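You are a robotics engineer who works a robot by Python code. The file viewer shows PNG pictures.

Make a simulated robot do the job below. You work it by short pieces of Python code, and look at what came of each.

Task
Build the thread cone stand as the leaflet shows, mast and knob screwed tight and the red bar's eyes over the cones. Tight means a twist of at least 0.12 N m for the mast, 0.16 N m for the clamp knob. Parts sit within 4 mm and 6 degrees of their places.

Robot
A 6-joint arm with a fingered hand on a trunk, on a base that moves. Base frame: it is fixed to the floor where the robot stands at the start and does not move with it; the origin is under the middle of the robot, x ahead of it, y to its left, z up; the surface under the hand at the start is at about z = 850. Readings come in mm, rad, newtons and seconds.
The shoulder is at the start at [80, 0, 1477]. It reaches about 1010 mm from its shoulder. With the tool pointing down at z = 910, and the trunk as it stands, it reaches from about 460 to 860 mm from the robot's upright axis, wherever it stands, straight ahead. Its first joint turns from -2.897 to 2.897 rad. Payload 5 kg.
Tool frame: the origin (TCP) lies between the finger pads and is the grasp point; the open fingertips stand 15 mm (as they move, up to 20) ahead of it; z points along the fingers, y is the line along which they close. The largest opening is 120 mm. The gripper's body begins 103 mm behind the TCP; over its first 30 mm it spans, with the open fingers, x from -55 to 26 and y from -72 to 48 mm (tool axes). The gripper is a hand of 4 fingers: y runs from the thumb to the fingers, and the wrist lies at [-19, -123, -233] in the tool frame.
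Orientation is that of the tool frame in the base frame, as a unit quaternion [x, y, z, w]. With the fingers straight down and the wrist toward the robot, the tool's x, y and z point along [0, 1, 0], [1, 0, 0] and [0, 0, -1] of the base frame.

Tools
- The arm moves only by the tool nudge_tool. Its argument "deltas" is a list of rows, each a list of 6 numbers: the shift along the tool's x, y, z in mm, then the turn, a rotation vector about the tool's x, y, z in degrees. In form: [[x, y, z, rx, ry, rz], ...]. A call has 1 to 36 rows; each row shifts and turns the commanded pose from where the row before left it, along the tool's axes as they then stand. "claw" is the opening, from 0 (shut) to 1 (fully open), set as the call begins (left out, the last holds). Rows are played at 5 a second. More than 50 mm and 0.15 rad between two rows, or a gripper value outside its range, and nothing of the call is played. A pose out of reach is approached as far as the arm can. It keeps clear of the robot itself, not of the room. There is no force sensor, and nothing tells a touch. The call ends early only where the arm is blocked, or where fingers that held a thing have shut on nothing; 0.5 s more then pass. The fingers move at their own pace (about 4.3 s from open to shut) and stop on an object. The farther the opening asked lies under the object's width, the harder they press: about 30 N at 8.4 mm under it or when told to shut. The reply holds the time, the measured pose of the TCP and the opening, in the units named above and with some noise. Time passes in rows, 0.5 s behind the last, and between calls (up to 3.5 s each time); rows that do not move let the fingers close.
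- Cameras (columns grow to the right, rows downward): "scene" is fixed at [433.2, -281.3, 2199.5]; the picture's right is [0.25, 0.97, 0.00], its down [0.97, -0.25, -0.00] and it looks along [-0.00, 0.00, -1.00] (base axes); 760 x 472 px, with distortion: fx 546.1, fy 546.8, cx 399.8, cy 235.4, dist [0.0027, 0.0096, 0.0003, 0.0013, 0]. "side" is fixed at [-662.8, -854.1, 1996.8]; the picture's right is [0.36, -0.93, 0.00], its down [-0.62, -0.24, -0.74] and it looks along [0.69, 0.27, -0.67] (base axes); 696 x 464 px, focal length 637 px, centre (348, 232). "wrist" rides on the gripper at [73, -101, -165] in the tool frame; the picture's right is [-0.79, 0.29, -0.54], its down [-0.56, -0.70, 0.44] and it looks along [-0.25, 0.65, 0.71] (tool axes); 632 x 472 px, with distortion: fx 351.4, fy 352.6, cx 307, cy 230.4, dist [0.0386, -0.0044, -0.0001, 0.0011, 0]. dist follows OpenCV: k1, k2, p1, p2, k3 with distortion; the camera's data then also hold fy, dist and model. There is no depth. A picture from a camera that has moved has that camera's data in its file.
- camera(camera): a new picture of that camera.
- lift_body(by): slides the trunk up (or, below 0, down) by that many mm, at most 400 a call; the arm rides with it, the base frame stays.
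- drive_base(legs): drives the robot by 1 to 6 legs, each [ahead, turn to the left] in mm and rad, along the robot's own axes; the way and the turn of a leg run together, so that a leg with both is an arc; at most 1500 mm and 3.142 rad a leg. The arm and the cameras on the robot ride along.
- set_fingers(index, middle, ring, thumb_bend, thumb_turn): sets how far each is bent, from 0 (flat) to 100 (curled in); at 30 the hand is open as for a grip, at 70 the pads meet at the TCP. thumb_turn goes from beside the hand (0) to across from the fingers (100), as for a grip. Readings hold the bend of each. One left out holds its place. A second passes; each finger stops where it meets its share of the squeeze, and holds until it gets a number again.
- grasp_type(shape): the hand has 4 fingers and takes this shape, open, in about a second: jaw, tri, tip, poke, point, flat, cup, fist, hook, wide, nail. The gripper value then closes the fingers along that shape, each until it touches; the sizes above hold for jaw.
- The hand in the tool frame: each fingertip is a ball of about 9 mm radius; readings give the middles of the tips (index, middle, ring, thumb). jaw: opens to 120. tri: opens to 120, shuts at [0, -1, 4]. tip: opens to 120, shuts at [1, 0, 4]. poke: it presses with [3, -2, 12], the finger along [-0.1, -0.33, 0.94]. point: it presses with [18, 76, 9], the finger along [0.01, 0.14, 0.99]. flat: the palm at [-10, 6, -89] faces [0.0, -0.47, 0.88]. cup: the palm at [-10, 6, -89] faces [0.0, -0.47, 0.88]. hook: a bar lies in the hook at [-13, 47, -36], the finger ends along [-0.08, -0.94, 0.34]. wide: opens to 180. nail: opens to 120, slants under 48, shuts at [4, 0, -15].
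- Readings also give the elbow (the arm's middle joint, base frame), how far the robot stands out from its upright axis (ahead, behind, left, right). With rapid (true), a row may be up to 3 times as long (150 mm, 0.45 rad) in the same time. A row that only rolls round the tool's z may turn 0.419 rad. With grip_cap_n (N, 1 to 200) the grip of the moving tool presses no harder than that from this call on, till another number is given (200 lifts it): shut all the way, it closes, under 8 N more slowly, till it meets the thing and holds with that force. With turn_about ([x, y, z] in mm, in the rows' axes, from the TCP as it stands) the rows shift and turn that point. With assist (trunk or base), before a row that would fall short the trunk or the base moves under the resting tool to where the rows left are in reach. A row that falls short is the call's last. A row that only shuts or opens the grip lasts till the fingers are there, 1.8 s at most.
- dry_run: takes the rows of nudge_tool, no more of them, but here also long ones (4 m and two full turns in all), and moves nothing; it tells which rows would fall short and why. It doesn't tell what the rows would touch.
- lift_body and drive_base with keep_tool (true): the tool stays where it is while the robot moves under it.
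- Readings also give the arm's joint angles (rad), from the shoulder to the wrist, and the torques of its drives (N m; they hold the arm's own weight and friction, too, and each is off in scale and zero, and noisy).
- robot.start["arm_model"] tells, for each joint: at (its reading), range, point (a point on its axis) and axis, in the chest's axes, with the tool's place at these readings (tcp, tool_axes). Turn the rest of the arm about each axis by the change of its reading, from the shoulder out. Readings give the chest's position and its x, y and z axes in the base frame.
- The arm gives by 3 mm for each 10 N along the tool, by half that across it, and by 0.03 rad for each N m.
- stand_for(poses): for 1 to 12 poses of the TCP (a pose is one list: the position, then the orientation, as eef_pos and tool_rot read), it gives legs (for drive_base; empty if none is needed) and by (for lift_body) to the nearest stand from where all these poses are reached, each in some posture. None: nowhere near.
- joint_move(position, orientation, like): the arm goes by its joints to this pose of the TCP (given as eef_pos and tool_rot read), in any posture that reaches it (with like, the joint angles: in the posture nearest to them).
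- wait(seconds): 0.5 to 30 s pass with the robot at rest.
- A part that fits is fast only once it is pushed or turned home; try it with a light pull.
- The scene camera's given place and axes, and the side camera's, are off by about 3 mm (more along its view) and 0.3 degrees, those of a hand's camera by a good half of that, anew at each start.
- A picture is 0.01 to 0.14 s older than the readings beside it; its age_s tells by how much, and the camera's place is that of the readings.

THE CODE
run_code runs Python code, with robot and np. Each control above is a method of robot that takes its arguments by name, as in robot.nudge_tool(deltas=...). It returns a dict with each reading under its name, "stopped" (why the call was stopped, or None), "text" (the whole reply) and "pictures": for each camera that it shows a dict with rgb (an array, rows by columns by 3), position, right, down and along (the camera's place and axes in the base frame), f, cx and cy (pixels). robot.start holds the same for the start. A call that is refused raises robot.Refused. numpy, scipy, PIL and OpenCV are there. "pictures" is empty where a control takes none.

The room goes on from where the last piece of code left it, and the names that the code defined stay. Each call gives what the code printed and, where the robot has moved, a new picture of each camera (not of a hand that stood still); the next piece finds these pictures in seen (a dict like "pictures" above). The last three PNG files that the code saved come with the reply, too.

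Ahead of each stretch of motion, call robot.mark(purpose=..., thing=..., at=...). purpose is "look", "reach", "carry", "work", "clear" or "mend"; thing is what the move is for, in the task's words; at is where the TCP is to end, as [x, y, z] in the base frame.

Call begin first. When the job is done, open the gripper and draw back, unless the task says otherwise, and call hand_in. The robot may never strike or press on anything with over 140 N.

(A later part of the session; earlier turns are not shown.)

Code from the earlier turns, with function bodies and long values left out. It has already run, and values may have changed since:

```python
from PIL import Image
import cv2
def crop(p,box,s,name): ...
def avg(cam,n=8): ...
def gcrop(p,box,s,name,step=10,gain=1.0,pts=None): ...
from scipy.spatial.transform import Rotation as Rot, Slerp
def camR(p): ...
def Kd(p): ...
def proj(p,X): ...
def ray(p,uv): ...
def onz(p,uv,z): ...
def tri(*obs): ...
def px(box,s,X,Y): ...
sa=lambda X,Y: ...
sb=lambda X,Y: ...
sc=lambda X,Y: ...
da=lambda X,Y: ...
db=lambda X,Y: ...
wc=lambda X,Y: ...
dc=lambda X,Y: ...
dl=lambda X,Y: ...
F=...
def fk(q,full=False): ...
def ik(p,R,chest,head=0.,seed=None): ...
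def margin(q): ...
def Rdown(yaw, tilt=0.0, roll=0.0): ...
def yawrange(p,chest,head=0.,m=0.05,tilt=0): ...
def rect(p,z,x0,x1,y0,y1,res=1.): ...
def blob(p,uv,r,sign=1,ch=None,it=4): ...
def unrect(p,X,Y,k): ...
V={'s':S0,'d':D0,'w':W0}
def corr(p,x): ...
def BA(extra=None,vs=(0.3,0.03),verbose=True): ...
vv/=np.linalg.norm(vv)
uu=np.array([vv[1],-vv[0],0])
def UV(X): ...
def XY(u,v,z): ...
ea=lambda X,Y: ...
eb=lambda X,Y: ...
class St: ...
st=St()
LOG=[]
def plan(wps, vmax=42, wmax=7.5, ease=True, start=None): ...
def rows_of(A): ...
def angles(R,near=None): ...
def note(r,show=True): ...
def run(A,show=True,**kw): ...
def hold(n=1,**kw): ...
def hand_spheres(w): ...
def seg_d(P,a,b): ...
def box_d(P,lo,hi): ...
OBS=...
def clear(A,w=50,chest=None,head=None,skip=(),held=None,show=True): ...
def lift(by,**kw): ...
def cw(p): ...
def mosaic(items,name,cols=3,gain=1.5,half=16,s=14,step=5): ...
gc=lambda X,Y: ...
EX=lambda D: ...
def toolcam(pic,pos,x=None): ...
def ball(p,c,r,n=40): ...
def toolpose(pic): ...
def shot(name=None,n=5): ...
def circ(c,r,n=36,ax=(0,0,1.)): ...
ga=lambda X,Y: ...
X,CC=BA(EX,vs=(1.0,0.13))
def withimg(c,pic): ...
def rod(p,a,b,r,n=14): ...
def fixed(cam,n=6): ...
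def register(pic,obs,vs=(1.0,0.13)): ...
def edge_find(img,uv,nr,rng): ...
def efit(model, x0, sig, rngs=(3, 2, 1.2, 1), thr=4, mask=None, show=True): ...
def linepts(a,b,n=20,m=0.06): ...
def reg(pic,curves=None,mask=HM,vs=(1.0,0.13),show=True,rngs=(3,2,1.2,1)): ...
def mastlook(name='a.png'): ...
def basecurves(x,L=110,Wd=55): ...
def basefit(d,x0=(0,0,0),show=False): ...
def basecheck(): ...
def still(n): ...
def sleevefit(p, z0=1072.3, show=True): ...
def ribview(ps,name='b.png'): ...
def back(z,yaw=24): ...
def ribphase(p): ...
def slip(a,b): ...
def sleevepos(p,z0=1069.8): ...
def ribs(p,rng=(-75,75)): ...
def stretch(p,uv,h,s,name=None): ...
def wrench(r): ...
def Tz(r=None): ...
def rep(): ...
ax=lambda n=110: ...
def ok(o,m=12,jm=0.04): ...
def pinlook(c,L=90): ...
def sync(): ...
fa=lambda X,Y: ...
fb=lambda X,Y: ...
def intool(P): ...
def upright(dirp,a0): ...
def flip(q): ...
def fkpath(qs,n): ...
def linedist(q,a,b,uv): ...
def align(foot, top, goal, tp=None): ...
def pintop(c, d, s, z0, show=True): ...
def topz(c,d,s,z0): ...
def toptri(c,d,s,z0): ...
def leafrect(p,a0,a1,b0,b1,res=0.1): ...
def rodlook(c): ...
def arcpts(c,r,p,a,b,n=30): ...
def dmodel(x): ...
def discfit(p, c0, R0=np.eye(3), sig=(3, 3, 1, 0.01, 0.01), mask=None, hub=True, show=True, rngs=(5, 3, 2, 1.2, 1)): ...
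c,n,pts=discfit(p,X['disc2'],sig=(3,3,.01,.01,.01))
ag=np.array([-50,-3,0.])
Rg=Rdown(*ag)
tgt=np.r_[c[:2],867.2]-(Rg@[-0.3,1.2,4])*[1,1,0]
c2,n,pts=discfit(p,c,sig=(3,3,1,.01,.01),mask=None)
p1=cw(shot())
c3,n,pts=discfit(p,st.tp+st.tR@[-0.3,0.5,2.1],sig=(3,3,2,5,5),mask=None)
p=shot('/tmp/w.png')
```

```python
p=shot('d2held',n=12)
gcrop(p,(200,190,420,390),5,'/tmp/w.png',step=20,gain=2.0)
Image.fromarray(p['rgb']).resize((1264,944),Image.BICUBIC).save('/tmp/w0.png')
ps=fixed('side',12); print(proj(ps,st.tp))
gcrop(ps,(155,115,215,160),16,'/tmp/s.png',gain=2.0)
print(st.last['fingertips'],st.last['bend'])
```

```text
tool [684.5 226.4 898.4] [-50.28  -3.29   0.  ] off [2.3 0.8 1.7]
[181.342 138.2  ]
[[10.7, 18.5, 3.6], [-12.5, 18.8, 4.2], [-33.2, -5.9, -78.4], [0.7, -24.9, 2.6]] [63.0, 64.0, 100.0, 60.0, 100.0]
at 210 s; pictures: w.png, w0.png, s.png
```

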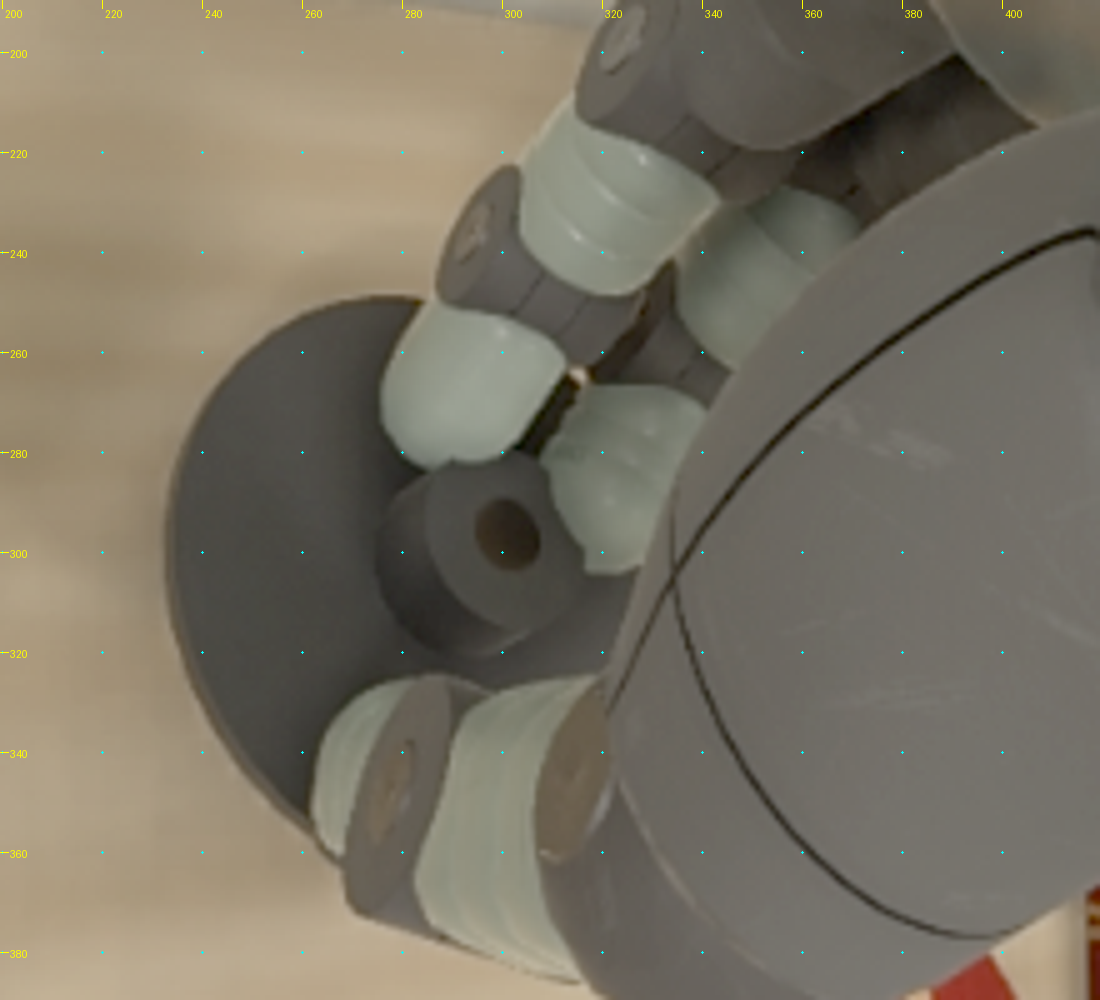

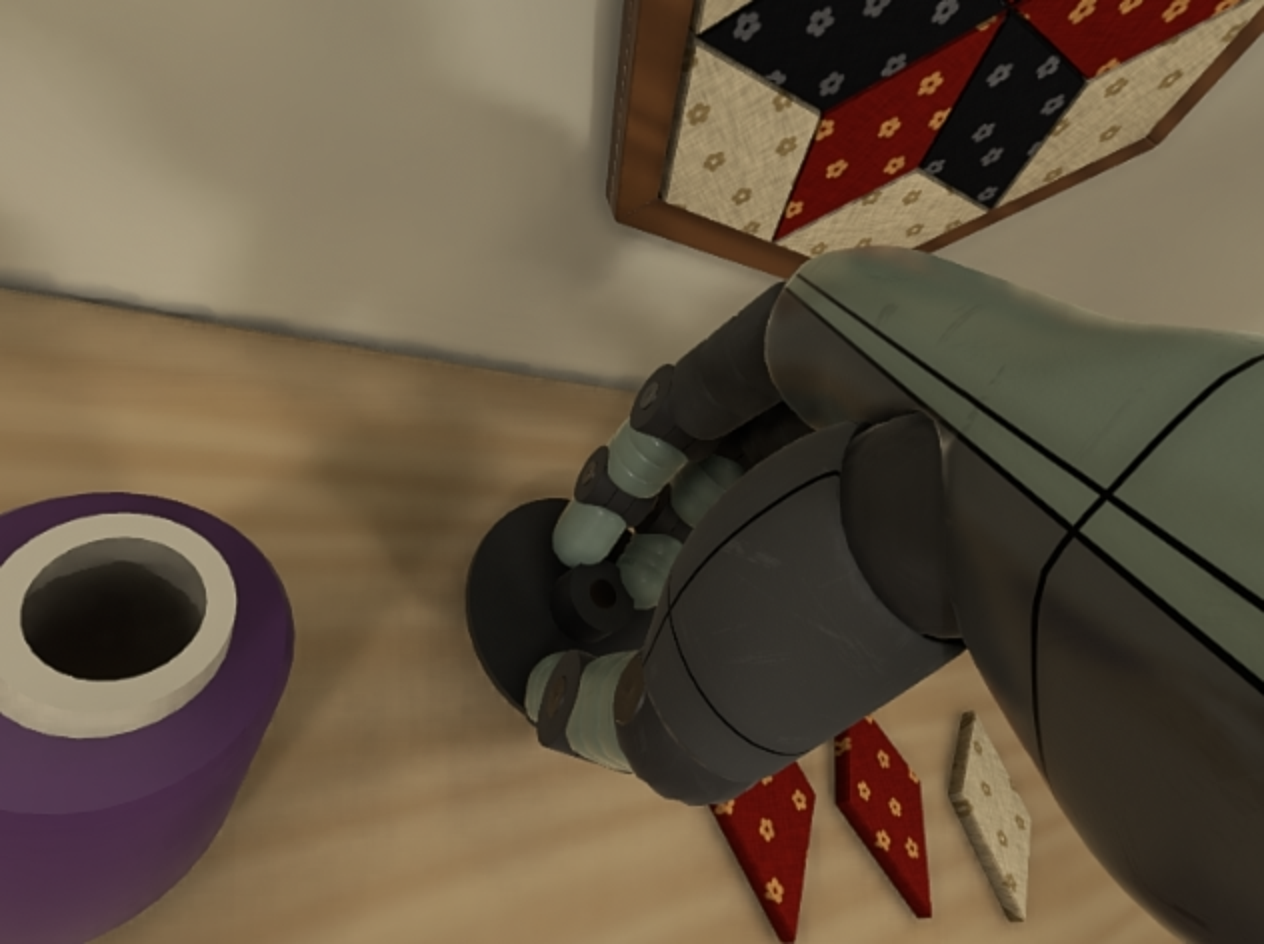

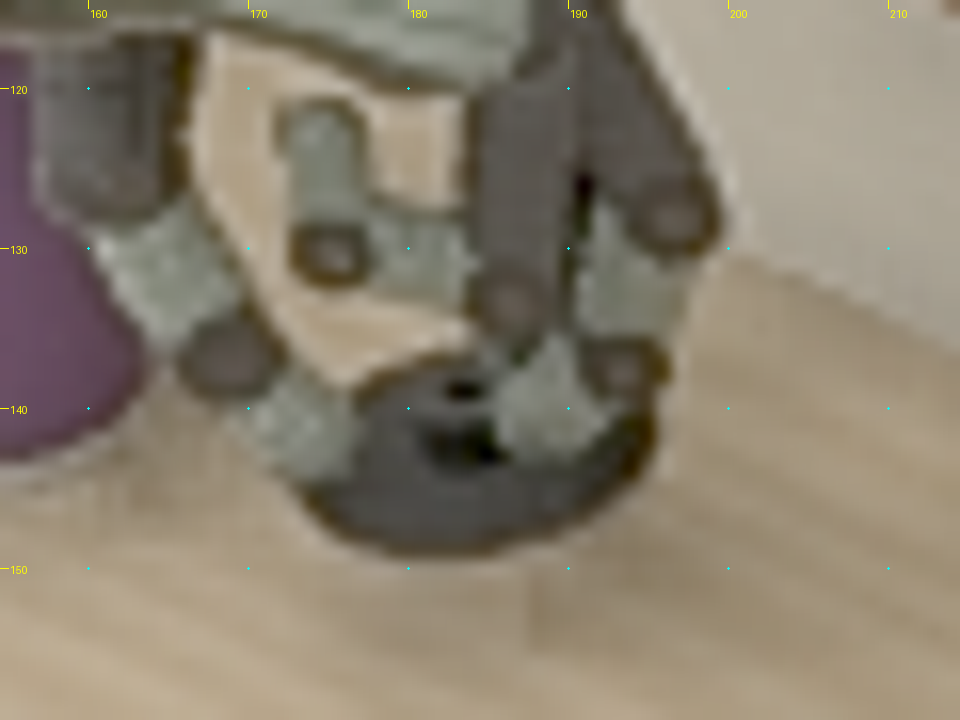

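```python
p=cw(V['d2held']); tp,tR=st.tp,st.tR
DM=np.zeros(p['rgb'].shape[:2],np.uint8)
for poly in [[(283,247),(274,262),(274,277),(283,286),(300,284),(307,282),(307,292),(315,305),(326,308),(330,200),(290,200)],[(259,362),(259,338),(270,324),(286,321),(298,325),(318,322),(322,300),(632,200),(632,472),(259,472)]]:
    cv2.fillPoly(DM,[np.array(poly,np.int32)],255)
def toolcam(p,tp,tR):
    q=dict(p); q['position']=tR.T@(p['position']-tp)
    for k in ('right','down','along'): q[k]=tR.T@np.array(p[k])
    return q
def tarc(c,r,q,a,b,n=30):
    dv=(q['position']-c)[:2]; t=np.arctan2(dv[1],dv[0])+np.radians(np.linspace(a,b,n)); return np.c_[c[0]+r*np.cos(t),c[1]+r*np.sin(t),np.full(n,c[2])]
q=toolcam(p,tp,tR); qs=toolcam(ps,tp,tR)
def dmodel(x,q,side=None):
    c0=np.zeros(3); Rr=Rot.from_rotvec(np.radians([x[3],x[4],0])).as_matrix(); T=lambda P:P@Rr.T+x[:3]
    cs=[circ(c0,4.31,24),tarc(c0,11.07,q,-90,90),tarc(c0+[0,0,11.9],35.86,q,95,265,60),tarc(c0+[0,0,15],35.86,q,-80,80,60),tarc(c0+[0,0,11.9],35.86,q,-60,60,40),tarc(c0+[0,0,11.9],11.07,q,-75,75)]
    return [(q,proj(q,T(k))) for k in cs]
from scipy.optimize import least_squares
man={0:[(294.7,295),(307.5,298),(300,289.3),(302,303.5)],1:[(284.8,292),(288,303),(296,311.5),(304,315)],5:[(274.7,298),(279,310),(287,318),(295,320.5)],3:[(232.5,298),(235,319),(243,337),(253,350),(234,278)],2:[(277,248.6),(262,251.5),(250,258)]}
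def res(x):
    m=dmodel(x,q); out=[]
    for k,pts in man.items():
        uv=m[k][1]; 
        if k==0: uv=np.vstack([uv,uv[:1]])
        for P in pts:
            P=np.array(P); a=uv[:-1]; d=uv[1:]-a; t=np.clip(((P-a)*d).sum(1)/(d*d).sum(1),0,1); out.append(np.linalg.norm(a+t[:,None]*d-P,axis=1).min())
    return np.array(out)
for x0 in ([0,3,2,0,0],[0,3,2,-10,0],[0,3,2,10,0]):
    s=least_squares(res,np.array(x0,float)); print(s.x.round(2),s.fun.round(1))
x=efit(lambda x:dmodel(x,q),s.x,np.array([3,3,3,5,5.]),mask=DM,rngs=(2,1.2,1),thr=1.5)
gcrop(p,(220,230,340,370),7,'/tmp/w.png',step=20,gain=2.2,pts=np.vstack([m[1] for m in dmodel(x,q)]))
gcrop(ps,(155,115,215,160),16,'/tmp/s.png',gain=2.0,pts=np.vstack([m[1] for m in dmodel(x,qs)]))
Rr=Rot.from_rotvec(np.radians([x[3],x[4],0])).as_matrix()
for t in st.last['fingertips']:
    l=Rr.T@(np.array(t)-x[:3]); print(l.round(1),np.hypot(*l[:2]).round(1))
```

```text
[ 2.16  2.52 -3.1  12.63  0.02] [ 0.   0.8  0.8  1.7  0.4  1.1  1.6  2.   2.3  3.3  3.1  2.3  2.7  0.6  0.7  1.1  1.4  5.1  1.7 11. ]
[ 2.14  2.59 -2.96 12.61  0.1 ] [ 0.   0.9  0.8  1.7  0.4  1.1  1.6  2.   2.3  3.3  3.1  2.2  2.7  0.6  0.7  1.2  1.4  5.1  1.6 11. ]
[ 2.16  2.52 -3.1  12.63  0.02] [ 0.   0.8  0.8  1.7  0.4  1.1  1.6  2.   2.3  3.3  3.1  2.3  2.7  0.6  0.7  1.1  1.4  5.1  1.7 11. ]
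fit [-0.34  4.6   1.09  2.95 -0.61] sd [0.1  0.16 0.31 0.41 0.3 ] n 145 med 0.19
[11.1 14.   1.7] 17.9
[-12.1  14.3   2.5] 18.8
[-33.7 -14.6 -78.5] 36.7
[  1.1 -29.4   3. ] 29.4
at 210 s; pictures: w.png, s.png
```

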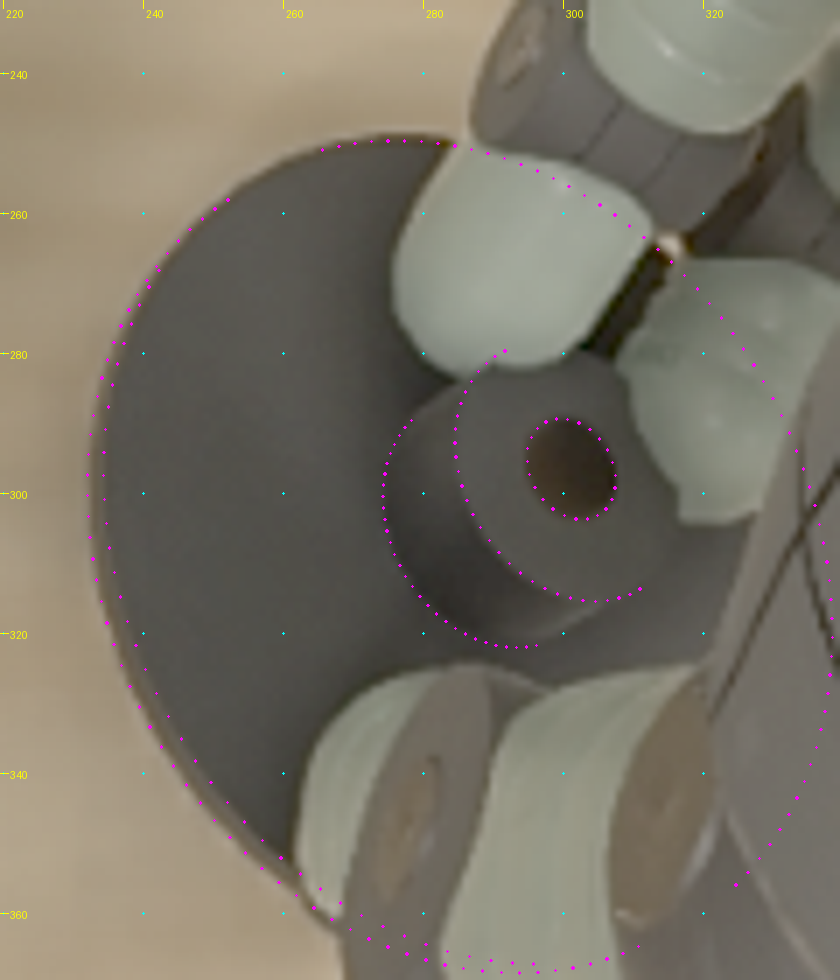

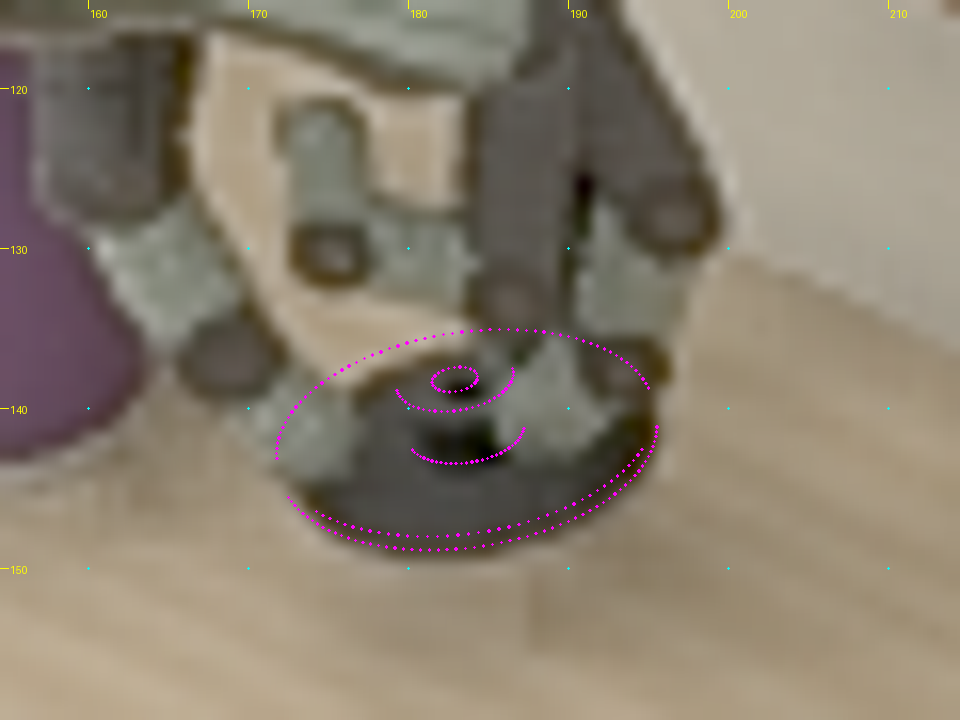

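```python
for l in LOG[-5:]:
    r=l[2]; print(l[0].round(1),l[1],r['clock'],r['eef_pos'],r['gripper_width'],r['fingertips'],r['bend'],r['joint torques'])
print(LOG[-1][2]['text'])
print(LOG[-2][2]['text'])
```

```text
[ 144.7 -705.7  999.8] [-22.   0.   0.] 198.0 [143.2, -704.6, 999.4] 111.5 [[10.6, 65.2, 5.2], [-11.5, 62.5, 5.8], [-32.8, -8.2, -66.0], [-1.0, -68.7, 2.5]] [32.0, 35.0, 95.0, 33.0, 98.0] [-0.21, 28.53, -0.77, 11.06, 0.88, 0.39, -0.14]
[712.5 232.5 905. ] [-50.   0.   0.] 205.6 [714.2, 231.7, 904.6] 41.9 [[11.5, 29.9, 5.4], [-12.5, 29.6, 4.5], [-32.8, -8.2, -66.0], [-0.4, -31.0, 2.7]] [56.0, 56.0, 95.0, 56.0, 100.0] [-0.84, 25.48, -0.62, 10.41, -1.57, 0.4, -0.07]
[710.2 233.9 866.6] [-50.  -3.   0.] 206.8 [710.8, 234.5, 867.9] 42.1 [[11.5, 29.9, 5.4], [-12.5, 29.6, 4.5], [-32.8, -8.2, -66.0], [-0.4, -31.0, 2.7]] [56.0, 56.0, 95.0, 56.0, 100.0] [-0.02, 23.81, -0.86, 9.53, -1.42, 0.02, -0.11]
[710.2 233.9 866.6] [-50.  -3.   0.] 208.5 [710.6, 234.3, 867.6] 25.4 [[10.7, 18.5, 3.6], [-12.5, 18.8, 4.2], [-33.2, -8.2, -71.6], [0.7, -24.9, 2.6]] [63.0, 64.0, 98.0, 60.0, 100.0] [0.08, 24.04, -1.45, 8.31, -1.58, 0.15, -0.08]
[682.2 225.6 896.6] [-50.  -3.   0.] 210.1 [683.0, 226.6, 896.4] 25.3 [[10.7, 18.5, 3.6], [-12.5, 18.8, 4.2], [-33.2, -5.9, -78.4], [0.7, -24.9, 2.6]] [63.0, 64.0, 100.0, 60.0, 100.0] [-0.67, 24.25, -0.85, 10.67, -1.78, 0.32, 0.01]
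clock: 210.1
eef_pos: [683.0, 226.6, 896.4]
tool_rot: [0.94, 0.339, 0.008, 0.025]
gripper_width: 25.3
shape: tri
bend: [63.0, 64.0, 100.0, 60.0, 100.0]
fingertips: [[10.7, 18.5, 3.6], [-12.5, 18.8, 4.2], [-33.2, -5.9, -78.4], [0.7, -24.9, 2.6]]
joint angles: [-0.565, 0.571, 0.0, 1.065, -0.695, -1.538, 1.431]
joint torques: [-0.67, 24.25, -0.85, 10.67, -1.78, 0.32, 0.01]
elbow: [292.8, 135.6, 1138.4]
joints allow a turn about the tool's z of: [0.524, -2.793]
trunk travel left (down, up): [-741.0, 99.0]
robot x, y, heading: [3.5, -1.0, 0.004]
stands out: [736.0, 296.0, 389.0, 338.0]
chest position: [-0.0, 0.0, 1461.7]
chest axes: [[1.0, 0.0, -0.0001], [0.0, 1.0, -0.0001], [0.0001, 0.0001, 1.0]]
clock: 208.5
eef_pos: [710.6, 234.3, 867.6]
tool_rot: [0.94, 0.339, 0.009, 0.024]
gripper_width: 25.4
shape: tri
bend: [63.0, 64.0, 98.0, 60.0, 100.0]
fingertips: [[10.7, 18.5, 3.6], [-12.5, 18.8, 4.2], [-33.2, -8.2, -71.6], [0.7, -24.9, 2.6]]
joint angles: [-0.55, 0.693, 0.0, 0.759, -0.703, -1.389, 1.538]
joint torques: [0.08, 24.04, -1.45, 8.31, -1.58, 0.15, -0.08]
elbow: [327.5, 150.1, 1170.7]
joints allow a turn about the tool's z of: [0.175, -2.443]
trunk travel left (down, up): [-741.0, 99.0]
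robot x, y, heading: [3.5, -1.0, 0.004]
stands out: [764.0, 296.0, 397.0, 338.0]
chest position: [-0.5, -0.2, 1461.7]
chest axes: [[1.0, 0.0, 0.0003], [0.0, 1.0, 0.0], [-0.0003, 0.0, 1.0]]
at 210 s; pictures: none, as the robot has not moved
```

```python
xd=x.copy()
held=np.array([[30*np.cos(t),4.6+30*np.sin(t),14,6] for t in np.linspace(0,2*np.pi,16,endpoint=False)])
for dz in (0,30,60,90):
    clear([np.r_[st.p+[0,0,dz],st.a]],25,chest=st.chest+[0,0,dz],held=held)
s0=np.r_[st.p+[0,0,90],st.a]
pinL=np.r_[X['sockL'][:2],967.]
aL=np.array([-176,-3,0.6]); RL=Rdown(*aL)
goal=pinL+[0,0,15+8]-RL@xd[:3]
print(goal)
A=plan([(XY(540,100,992),(-62,-3,0)),(XY(470,-150,997),(-95,-3,0)),(XY(405,-310,997),(-128,-3,0)),(XY(340,-420,994),(-160,-3,0.3)),(goal,aL)],start=s0,vmax=46,wmax=7.5)
o=clear(A,25,chest=st.chest+[0,0,90],held=held); print(o)
for a in A[::2]:
    q_,_=ik(a[:3],Rdown(*a[3:]),st.chest+[0,0,90]); print(a.round(0),None if q_ is None else q_.round(2))
```

```text
1 rows {'jm': (0.47, 0, 4), 'wall': (65.44, 0, 7), 'table': (23.33, 0, 32), 'sample': (41.44, 0, 7), 'purple': (50.75, 0, 11)}
1 rows {'jm': (0.47, 0, 4), 'wall': (65.44, 0, 7), 'table': (53.33, 0, 32), 'sample': (41.44, 0, 7), 'purple': (55.26, 0, 10)}
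1 rows {'jm': (0.47, 0, 4), 'wall': (65.44, 0, 7), 'sample': (41.44, 0, 7), 'purple': (56.15, 0, 34)}
1 rows {'jm': (0.47, 0, 4), 'wall': (65.44, 0, 7), 'sample': (41.44, 0, 7), 'purple': (60.99, 0, 34)}
[ 192.704 -544.645  990.849]
25 rows {'jm': (0.11, 24, 4), 'wall': (69.69, 0, 7), 'sample': (45.69, 0, 7), 'mast': (22.91, 24, 21), 'sleeve': (25.87, 24, 7), 'pin1': (6.7, 22, 22)}
{'jm': (0.11, 24, 4), 'wall': (69.69, 0, 7), 'table': (113.72, 0, 32), 'sample': (45.69, 0, 7), 'leaf': (74.68, 17, 20), 'orange': (83.68, 9, 22), 'purple': (81.58, 0, 34), 'hold2': (144.68, 5, 31), 'mast': (22.91, 24, 21), 'sleeve': (25.87, 24, 7), 'pin1': (6.7, 22, 22), 'pin2': (91.16, 24, 21)}
[673. 205. 987. -50.  -3.   0.] [-0.54  0.51  0.    1.17 -0.69 -1.56  1.38]
[633. 125. 989. -52.  -3.   0.] [-0.45  0.32  0.    1.47 -0.68 -1.61  1.27]
[592.  45. 990. -56.  -3.   0.] [-0.33  0.18  0.    1.68 -0.67 -1.63  1.2 ]
[550. -34. 992. -62.  -3.   0.] [-0.19  0.06  0.    1.84 -0.66 -1.63  1.14]
[ 507. -113.  994.  -70.   -3.    0.] [-0.02 -0.02  0.    1.93 -0.65 -1.63  1.1 ]
[ 463. -191.  996.  -82.   -3.    0.] [ 0.17 -0.05  0.    1.97 -0.66 -1.64  1.11]
[ 415. -266.  997.  -96.   -3.    0.] [ 0.38 -0.04  0.    1.96 -0.67 -1.67  1.14]
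[ 368. -335.  997. -110.   -3.    0.] [ 0.57  0.01  0.    1.91 -0.69 -1.7   1.19]
[ 324. -391.  997. -125.   -3.    0.] [ 0.72  0.08  0.    1.82 -0.71 -1.75  1.27]
[ 280. -436.  996. -139.   -3.    0.] [ 0.86  0.17  0.    1.71 -0.72 -1.81  1.38]
[ 238. -475.  995. -154.   -3.    0.] [ 0.97  0.26  0.    1.58 -0.73 -1.86  1.51]
[ 205. -520.  993. -169.   -3.    0.] [ 1.08  0.4   0.    1.36 -0.71 -1.9   1.68]
[ 193. -545.  991. -176.   -3.    1.] [ 1.12  0.49  0.    1.2  -0.69 -1.9   1.79]
at 210 s; pictures: none, as the robot has not moved
```

```python
for z in (990,960,930,899):
    for yw in (-176,-180,-184):
        qq,_=ik([goal[0],goal[1],z],Rdown(yw,-3,.6),st.chest+[0,0,90]); print(z,yw,None if qq is None else (qq.round(2),margin(qq).round(2)))
    clear([np.r_[goal[:2],z,aL]],40,chest=st.chest+[0,0,90],skip=('pin1',))
robot.mark(purpose='carry',thing='first disc',at=[192,-544.6,899])
lift(90)
p=cw(shot('d2b',8)); q=toolcam(p,st.tp,st.tR)
x=efit(lambda x:dmodel(x,q),xd,np.array([3,3,3,5,5.]),mask=DM,rngs=(2,1.2,1),thr=1.5)
```

```text
990 -176 (array([ 1.12,  0.49,  0.  ,  1.2 , -0.69, -1.9 ,  1.79]), array([1.74, 1.65, 1.17, 2.17, 0.11, 1.21]))
990 -180 (array([ 1.13,  0.52,  0.  ,  1.16, -0.67, -1.93,  1.86]), array([1.73, 1.64, 1.12, 2.19, 0.08, 1.15]))
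990 -184 (array([ 1.13,  0.55,  0.  ,  1.11, -0.66, -1.95,  1.92]), array([1.73, 1.61, 1.07, 2.21, 0.06, 1.08]))
1 rows {'jm': (0.11, 0, 4), 'mast': (26.44, 0, 12), 'sleeve': (26.8, 0, 7)}
960 -176 (array([ 1.12,  0.5 ,  0.  ,  1.11, -0.67, -1.83,  1.85]), array([1.74, 1.65, 1.07, 2.19, 0.18, 1.15]))
960 -180 (array([ 1.13,  0.53,  0.  ,  1.06, -0.65, -1.85,  1.91]), array([1.73, 1.64, 1.02, 2.21, 0.15, 1.09]))
960 -184 (array([ 1.13,  0.56,  0.  ,  1.01, -0.64, -1.88,  1.98]), array([1.73, 1.61, 0.97, 2.23, 0.13, 1.02]))
1 rows {'jm': (0.18, 0, 4), 'mast': (26.44, 0, 12), 'sleeve': (20.94, 0, 12)}
930 -176 (array([ 1.12,  0.51,  0.  ,  1.  , -0.66, -1.75,  1.91]), array([1.74, 1.65, 0.96, 2.21, 0.25, 1.09]))
930 -180 (array([ 1.13,  0.54,  0.  ,  0.94, -0.64, -1.77,  1.98]), array([1.73, 1.62, 0.91, 2.22, 0.23, 1.03]))
930 -184 (array([ 1.13,  0.58,  0.  ,  0.89, -0.62, -1.79,  2.04]), array([1.73, 1.59, 0.85, 2.24, 0.21, 0.96]))
1 rows {'jm': (0.25, 0, 4), 'table': (63.49, 0, 3), 'mast': (26.44, 0, 12), 'sleeve': (21.38, 0, 12)}
899 -176 (array([ 1.12,  0.54,  0.  ,  0.86, -0.65, -1.66,  1.98]), array([1.74, 1.63, 0.83, 2.21, 0.34, 1.02]))
899 -180 (array([ 1.13,  0.57,  0.  ,  0.8 , -0.63, -1.68,  2.05]), array([1.73, 1.59, 0.76, 2.23, 0.33, 0.96]))
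899 -184 (array([ 1.13,  0.61,  0.  ,  0.72, -0.61, -1.69,  2.12]), array([1.73, 1.55, 0.69, 2.26, 0.32, 0.88]))
1 rows {'jm': (0.34, 0, 4), 'table': (32.49, 0, 3), 'leaf': (66.89, 0, 18), 'mast': (26.44, 0, 12), 'sleeve': (31.99, 0, 12)}
t 211.8 stop None pos [684.6, 227.0, 985.4] err [ 2.4  1.4 -1.2] ang [-50.3  -3.   -0.1] w 20.8 bend [67.0, 68.0, 100.0, 62.0, 100.0] chest [0.8, 0.4, 1552.3] 
   tips [[11.0, 14.1, 3.4], [-12.0, 14.4, 2.6], [-33.0, -5.3, -77.9], [0.5, -15.6, 0.8]] tq [-0.17, 23.67, -0.86, 10.74, -1.69, 0.2, -0.15]
tool [684.1 227.2 987.2] [-50.42  -3.18  -0.12] off [1.9 1.6 0.6]
fit [ 0.23  3.66 -0.79  4.99  0.55] sd [0.26 0.4  0.7  0.42 0.36] n 79 med 0.3
at 212 s; pictures: scene, wrist, side
```

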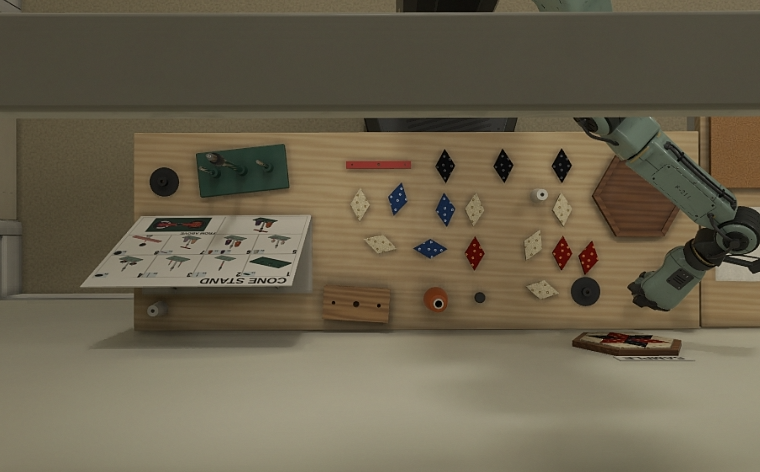

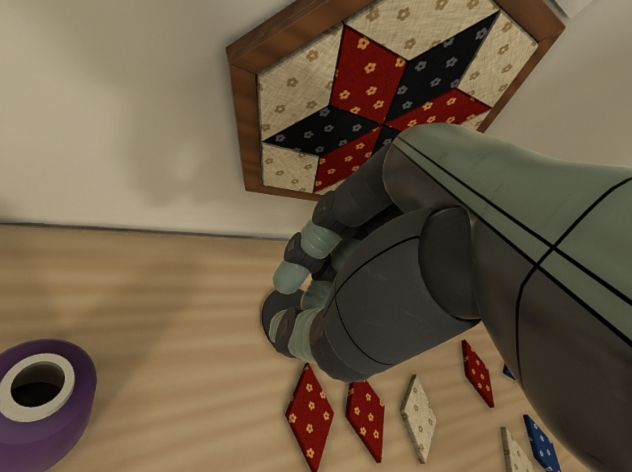

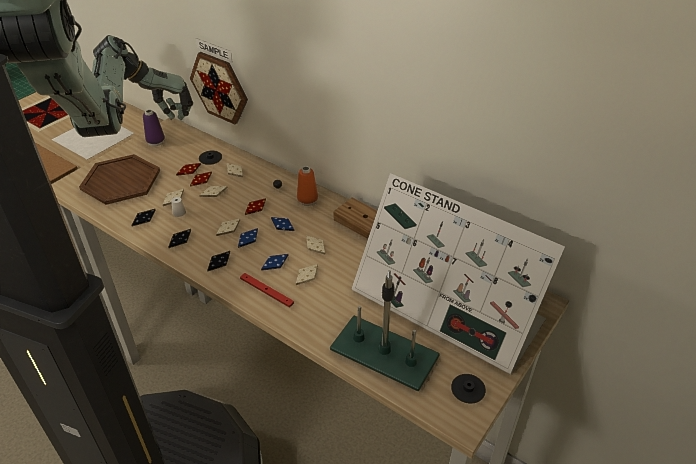

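```python
pc=fixed('scene',10); ps=fixed('side',10); pw=cw(shot('d2fell',10))
gcrop(pc,(520,235,620,320),9,'/tmp/c.png',gain=2.0)
gcrop(ps,(175,135,255,190),11,'/tmp/s.png',gain=2.0)
gcrop(pw,(240,260,360,380),7,'/tmp/w.png',gain=2.2)
print(onz(pc,(585.3,291),854))
print(list(F.keys()))
```

```text
tool [684.1 227.2 987.2] [-50.42  -3.18  -0.12] off [1.9 1.6 0.6]
[684.285 133.101 854.   ]
['sockL', 'sockR', 'stud', 'c1', 'c2', 'c3', 'c4', 'disc1', 'orange', 'knob', 'pinL', 'pinR', 'masttop', 'barmid', 'bareye', 'leafTL', 'leafBL', 'leafBR', 'leafTR', 'f1', 'f2', 'f3', 'f4', 'f5', 'r1', 'r2', 'r3', 'g1', 'g2', 'purple', 'disc2', 'blk3', 'boss', 'hold2']
at 212 s; pictures: c.png, s.png, w.png
```

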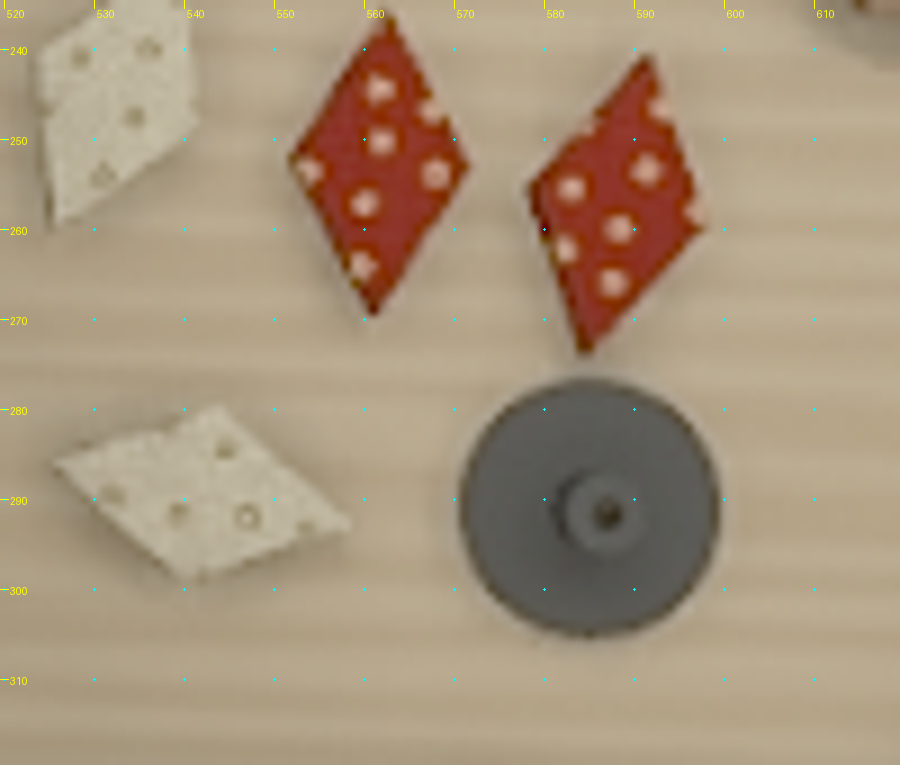

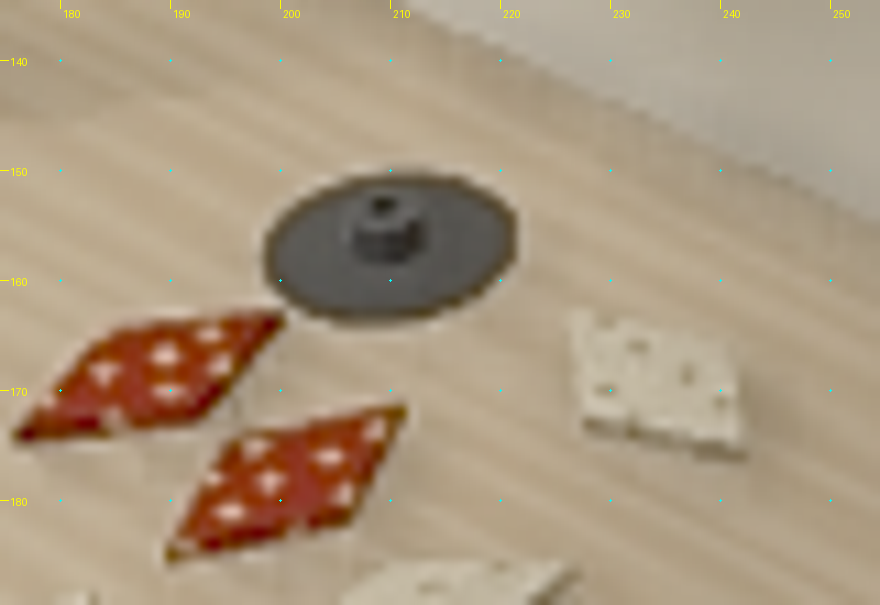

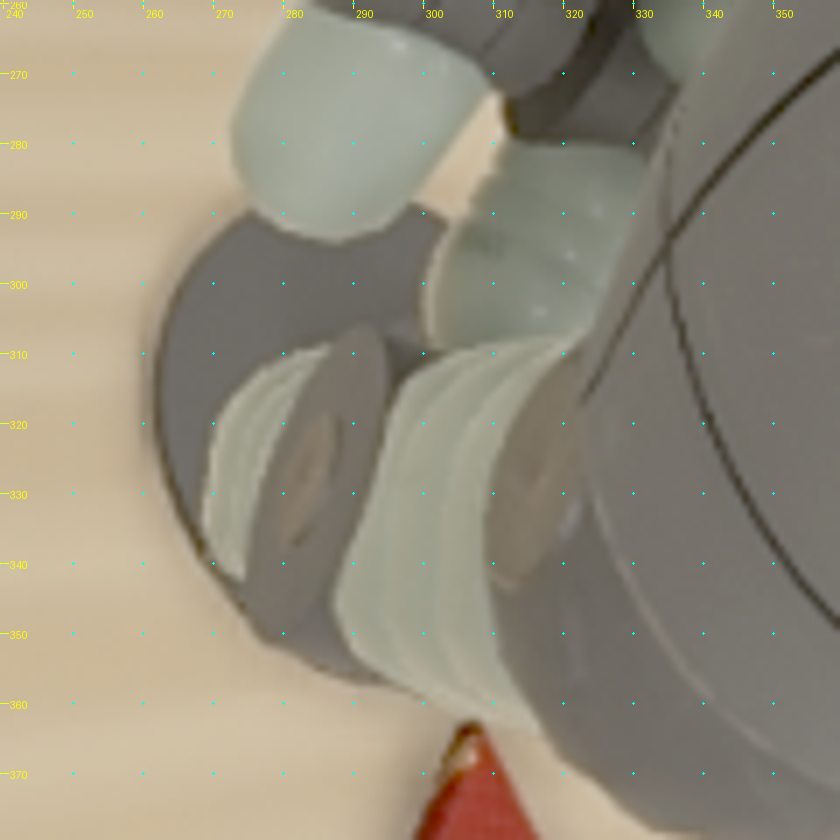

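```python
last=None
for l in LOG:
    r=l[2]
    if r.get('shape')=='tri' and r['fingertips']!=last:
        last=r['fingertips']; t=np.array(last); print(r['clock'],r['gripper_width'],t[0],t[1],t[3])
r=robot.camera(camera='wrist'); print({k:v for k,v in r.items() if k not in('pictures','text')})
```

```text
2.4 118.4 [11.3 68.1  3.5] [-10.5  69.    4.7] [ -0.2 -70.    2.5]
5.3 47.6 [10.7 33.4  4. ] [-10.7  33.4   5.2] [  0.  -34.    4.4]
8.4 17.0 [10.8 16.6  4.2] [-11.2  16.1   5.2] [  0.6 -20.5   2.4]
9.7 14.9 [12.3 16.4  4.2] [-12.1  15.6   3.9] [ -0.5 -17.6   2.8]
13.4 14.7 [12.5 14.5  4.8] [-12.1  15.6   3.9] [ -0.5 -17.6   2.8]
16.7 14.7 [10.9 15.5  4.8] [-12.1  15.6   3.9] [ -0.5 -17.6   2.8]
19.4 14.5 [12.2 15.   4.7] [-11.1  15.    4. ] [ -0.5 -17.6   2.8]
25.2 36.5 [12.  26.7  4.7] [-10.9  27.2   4.2] [  0.1 -28.5   3.6]
27.1 15.2 [10.2 15.8  4.5] [-10.9  15.4   5. ] [  0.5 -19.3   4.1]
29.6 15.7 [11.5 14.9  5.2] [-10.9  15.4   5. ] [ -0.8 -20.7   3.7]
32.1 15.7 [10.9 14.   5.1] [-11.2  15.    3.8] [ -1.6 -19.9   2.6]
36.6 33.3 [11.9 25.2  5.5] [-10.7  24.4   3.8] [ -0.4 -27.6   4.3]
38.3 15.9 [10.8 17.6  4.9] [-11.4  17.    4.2] [ -0.1 -18.2   2.9]
40.5 15.5 [10.8 17.6  4.9] [-10.6  15.3   3.5] [ -0.3 -17.9   3.6]
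42.7 15.3 [10.5 16.   5.3] [-10.6  15.3   3.5] [ -0.5 -19.3   3. ]
47.4 34.0 [10.9 24.4  4.6] [-10.8  25.4   4.8] [  0.1 -26.8   2.8]
49.1 16.1 [11.  15.3  4.3] [-11.2  16.8   4.8] [  0.2 -19.8   2.5]
51.1 16.4 [11.9 14.9  5.9] [-11.2  15.5   5.2] [  0.7 -18.9   2.8]
52.7 16.3 [11.9 14.9  5.9] [-11.1  16.2   4.4] [  0.7 -18.9   2.8]
54.1 16.5 [11.4 13.9  4.5] [-11.2  15.2   4.1] [ -0.4 -20.5   2.3]
58.5 32.8 [11.7 24.9  4.8] [-12.   25.2   3.7] [  0.8 -26.9   4.3]
60.0 16.2 [12.3 15.   5.4] [-10.6  17.9   5. ] [ -0.1 -18.1   3.5]
61.7 14.0 [12.3 15.   5.4] [-11.1  16.8   4.4] [ -0.1 -18.1   3.5]
63.0 14.1 [12.3 15.   5.4] [-11.1  16.8   4.4] [  1.3 -17.1   3.1]
64.5 14.5 [11.8 14.2  4.7] [-10.9  15.4   4.3] [ -0.1 -19.5   3.1]
65.9 13.4 [11.  13.1  6. ] [-10.9  15.4   4.3] [ -1.3 -19.2   4.6]
66.6 13.4 [10.6 14.1  4.7] [-10.9  15.4   4.3] [ -1.3 -19.2   4.6]
71.2 33.8 [10.9 25.3  5.5] [-10.4  25.4   3.3] [ -0.3 -26.3   2.6]
72.4 17.5 [11.9 18.6  6.5] [-10.3  15.3   5. ] [ -0.2 -20.9   2.7]
73.7 17.4 [11.2 16.6  5. ] [-12.4  15.4   3.2] [ -0.9 -18.2   3.4]
75.0 17.3 [11.4 17.5  5.6] [-12.4  15.4   3.2] [  0.7 -18.3   2.9]
76.5 17.5 [11.4 17.5  5.6] [-11.2  14.7   4.7] [  0.8 -18.9   3.6]
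78.0 17.1 [11.2 16.3  4.7] [-11.6  13.9   4.1] [  0.8 -19.8   3. ]
79.4 16.9 [11.  15.5  4.5] [-11.6  13.9   4.1] [ -0.4 -19.8   2.9]
83.9 33.6 [11.4 25.2  4. ] [-12.1  24.6   4.7] [ -0.1 -25.6   3.6]
86.2 16.4 [11.3 16.3  3.7] [-12.5  14.8   4.3] [ -0.5 -19.5   2.7]
87.5 16.3 [11.  16.1  3.9] [-10.8  14.7   5.1] [ -0.1 -17.6   3.4]
90.1 17.5 [11.  16.1  3.9] [-12.5  13.7   3.9] [  0.7 -19.3   2.6]
91.4 17.1 [11.4 15.3  3.8] [-12.5  13.8   4. ] [ -1.4 -19.4   3.1]
97.2 30.5 [12.1 24.6  4.9] [-11.   25.3   4.8] [ -1.1 -25.9   4. ]
98.4 15.1 [12.1 14.7  4.7] [-12.3  17.    4. ] [ -0.6 -18.    2.4]
99.8 14.6 [12.  14.4  5.1] [-12.3  17.    4. ] [ -0.2 -17.6   2.9]
101.1 14.5 [11.  14.8  4.9] [-12.3  17.    4. ] [  0.1 -18.    3.5]
102.3 13.9 [12.1 13.1  4.9] [-12.3  17.    4. ] [ -3.4 -17.8   2.4]
103.8 14.7 [11.6  9.4  3.2] [-11.1  19.5   4.8] [  5.2 -15.3   2.9]
106.7 31.0 [12.  25.5  5.5] [-10.9  25.1   5. ] [  0.  -26.5   3.6]
108.4 12.8 [10.8 15.8  4.4] [-11.7  12.1   3.6] [ -0.5 -17.9   4.2]
109.2 9.2 [15.3 15.6  5.7] [-11.2  11.6   4.1] [ -2.1 -18.2   3.1]
110.0 9.0 [13.9 13.7  5.2] [-10.9  12.7   3.4] [ -4.8 -16.7   3.4]
111.1 8.9 [13.1 12.6  5.1] [-13.4  10.9   4. ] [ -6.2 -16.    1.7]
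111.6 9.0 [12.4 14.   5. ] [-13.4  10.9   4. ] [ -6.2 -16.    1.7]
112.1 8.7 [12.4 14.   5. ] [-13.4  10.9   4. ] [ -6.6 -15.8   1.6]
114.2 48.4 [12.  32.9  5. ] [-11.4  33.3   4.1] [  0.5 -34.4   2.9]
162.2 113.3 [10.8 61.3  5.8] [-11.1  60.1   5.1] [  1.1 -68.5   3.2]
166.1 26.8 [11.  23.4  5.4] [-12.2  22.9   5.5] [ -0.1 -23.9   3.3]
168.9 0.0 [10.7  5.2  4. ] [-12.6   5.2   3.7] [ 0.4 -8.8  2.7]
169.8 0.0 [10.8  2.7  4.2] [-10.8   1.6   2.4] [ 0.9 -3.6  2.5]
172.0 30.3 [11.7 23.7  5.1] [-12.2  23.8   5.3] [ -0.4 -24.8   3.8]
198.0 111.5 [10.6 65.2  5.2] [-11.5  62.5   5.8] [ -1.  -68.7   2.5]
205.6 41.9 [11.5 29.9  5.4] [-12.5  29.6   4.5] [ -0.4 -31.    2.7]
208.5 25.4 [10.7 18.5  3.6] [-12.5  18.8   4.2] [  0.7 -24.9   2.6]
210.1 25.3 [10.7 18.5  3.6] [-12.5  18.8   4.2] [  0.7 -24.9   2.6]
211.8 20.8 [11.  14.1  3.4] [-12.   14.4   2.6] [  0.5 -15.6   0.8]
{'stopped': None, 'taken': ''}
at 212 s; pictures: none, as the robot has not moved
```

```python
def dfit_fixed(c0,pics,sig=(3,3,.05)):
    def model(x):
        c=c0+x; out=[]
        for p_ in pics:
            out+=[(p_,proj(p_,arcpts(c-[0,0,11.9],35.86,p_,95,265,50))),(p_,proj(p_,arcpts(c-[0,0,15],35.86,p_,-85,85,50)))]
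        return out
    return c0+efit(model,np.zeros(3),np.array(sig,float))
d2=dfit_fixed(np.array([684.3,133.1,866.1]),[pc]); print(d2,UV(d2)); print(dfit_fixed(d2,[ps]))
for yw in (-50,-40,-30,-20):
    for ch in (1552,1520,1480):
        qq,_=ik(d2+[0,0,2],Rdown(yw,-1.5,0),np.array([0,0,ch])); print(yw,ch,None if qq is None else (qq.round(2),margin(qq).round(2)))
    clear([np.r_[d2+[0,0,2],yw,-1.5,0]],42)
```

```text
fit [ 0.23 -0.24 -0.  ] sd [0.14 0.14 0.05] n 100 med 0.04
[684.527 132.86  866.1  ] [629.198 300.563 866.1  ]
fit [-0.73 -0.46 -0.  ] sd [0.29 0.27 0.05] n 100 med 0.15
[683.794 132.401 866.098]
-50 1552 (array([-0.41,  0.5 ,  0.  ,  0.83, -0.69, -1.21,  1.49]), array([2.45, 1.66, 0.8 , 2.17, 0.8 , 1.51]))
-50 1520 (array([-0.41,  0.47,  0.  ,  0.99, -0.67, -1.3 ,  1.41]), array([2.45, 1.62, 0.95, 2.2 , 0.71, 1.59]))
-50 1480 (array([-0.41,  0.45,  0.  ,  1.14, -0.65, -1.41,  1.33]), array([2.45, 1.6 , 1.11, 2.21, 0.6 , 1.67]))
1 rows {'jm': (0.8, 0, 4), 'wall': (34.57, 0, 4), 'table': (1.89, 0, 0), 'sample': (19.28, 0, 7)}
-40 1552 (array([-0.39,  0.43,  0.  ,  0.95, -0.66, -1.13,  1.3 ]), array([2.48, 1.58, 0.92, 2.21, 0.88, 1.71]))
-40 1520 (array([-0.39,  0.41,  0.  ,  1.09, -0.63, -1.22,  1.22]), array([2.48, 1.56, 1.06, 2.24, 0.79, 1.78]))
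-40 1480 (array([-0.39,  0.39,  0.  ,  1.23, -0.6 , -1.32,  1.15]), array([2.48, 1.54, 1.2 , 2.26, 0.69, 1.85]))
1 rows {'jm': (0.88, 0, 4), 'wall': (31.79, 0, 4), 'table': (1.89, 0, 0), 'sample': (18.08, 0, 7)}
-30 1552 (array([-0.36,  0.38,  0.  ,  1.04, -0.59, -1.03,  1.09]), array([2.51, 1.53, 1.01, 2.27, 0.97, 1.91]))
-30 1520 (array([-0.36,  0.36,  0.  ,  1.17, -0.56, -1.12,  1.02]), array([2.51, 1.51, 1.13, 2.3 , 0.88, 1.98]))
-30 1480 (array([-0.36,  0.34,  0.  ,  1.3 , -0.53, -1.23,  0.95]), array([2.51, 1.5 , 1.26, 2.33, 0.78, 2.05]))
1 rows {'jm': (0.97, 0, 4), 'wall': (30.48, 0, 4), 'table': (1.89, 0, 0), 'sample': (17.92, 0, 7)}
-20 1552 (array([-0.32,  0.34,  0.  ,  1.1 , -0.5 , -0.95,  0.86]), array([2.54, 1.49, 1.07, 2.37, 1.06, 2.14]))
-20 1520 (array([-0.32,  0.32,  0.  ,  1.23, -0.47, -1.04,  0.81]), array([2.54, 1.47, 1.19, 2.4 , 0.97, 2.2 ]))
-20 1480 (array([-0.32,  0.31,  0.  ,  1.36, -0.44, -1.15,  0.75]), array([2.54, 1.46, 1.21, 2.42, 0.86, 2.26]))
1 rows {'jm': (1.06, 0, 4), 'wall': (30.66, 0, 4), 'table': (1.89, 0, 0), 'sample': (18.78, 0, 7)}
at 212 s; pictures: none, as the robot has not moved
```

```python
d2=(d2+[683.8,132.4,866.1])/2
aG=np.array([-56,-1.5,0]); RG=Rdown(*aG)
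tg=d2-RG@[0,1.2,2.8]
A=plan([(tg+[-6,18,70],(-54,-2,0)),(tg+[-1,-1,17],aG)])
o=clear(A,44); assert ok(o,10)
robot.mark(purpose='mend',thing='first disc',at=tg.round(1).tolist())
run(A,claw=0.35,grip_cap_n=8)
p=cw(shot('d2c',8)); q=toolcam(p,st.tp,st.tR)
x0=np.r_[intool(d2),1.5,0]
gcrop(p,(220,230,360,390),6,'/tmp/w.png',step=20,gain=2.2,pts=np.vstack([m[1] for m in dmodel(x0,q)]))
```

```text
5 rows {'jm': (0.48, 0, 4), 'wall': (38.34, 4, 4), 'table': (19.68, 4, 0), 'sample': (15.62, 4, 7)}
t 213.8 stop None pos [684.9, 134.7, 885.7] err [ 2.4  2.  -0.2] ang [-56.   -1.4   0.2] w 40.2 bend [56.0, 56.0, 95.0, 56.0, 100.0] chest [0.5, -0.0, 1552.3] 
   tips [[11.1, 30.1, 4.2], [-11.7, 30.2, 5.1], [-32.7, -9.1, -65.1], [0.0, -30.4, 3.9]] tq [-0.73, 22.33, -0.71, 10.56, -1.73, 0.1, -0.16]
tool [685.2 133.5 885.7] [-55.99  -1.48   0.16] off [ 2.7  0.8 -0.2]
at 214 s; pictures: scene, wrist, side, w.png
```

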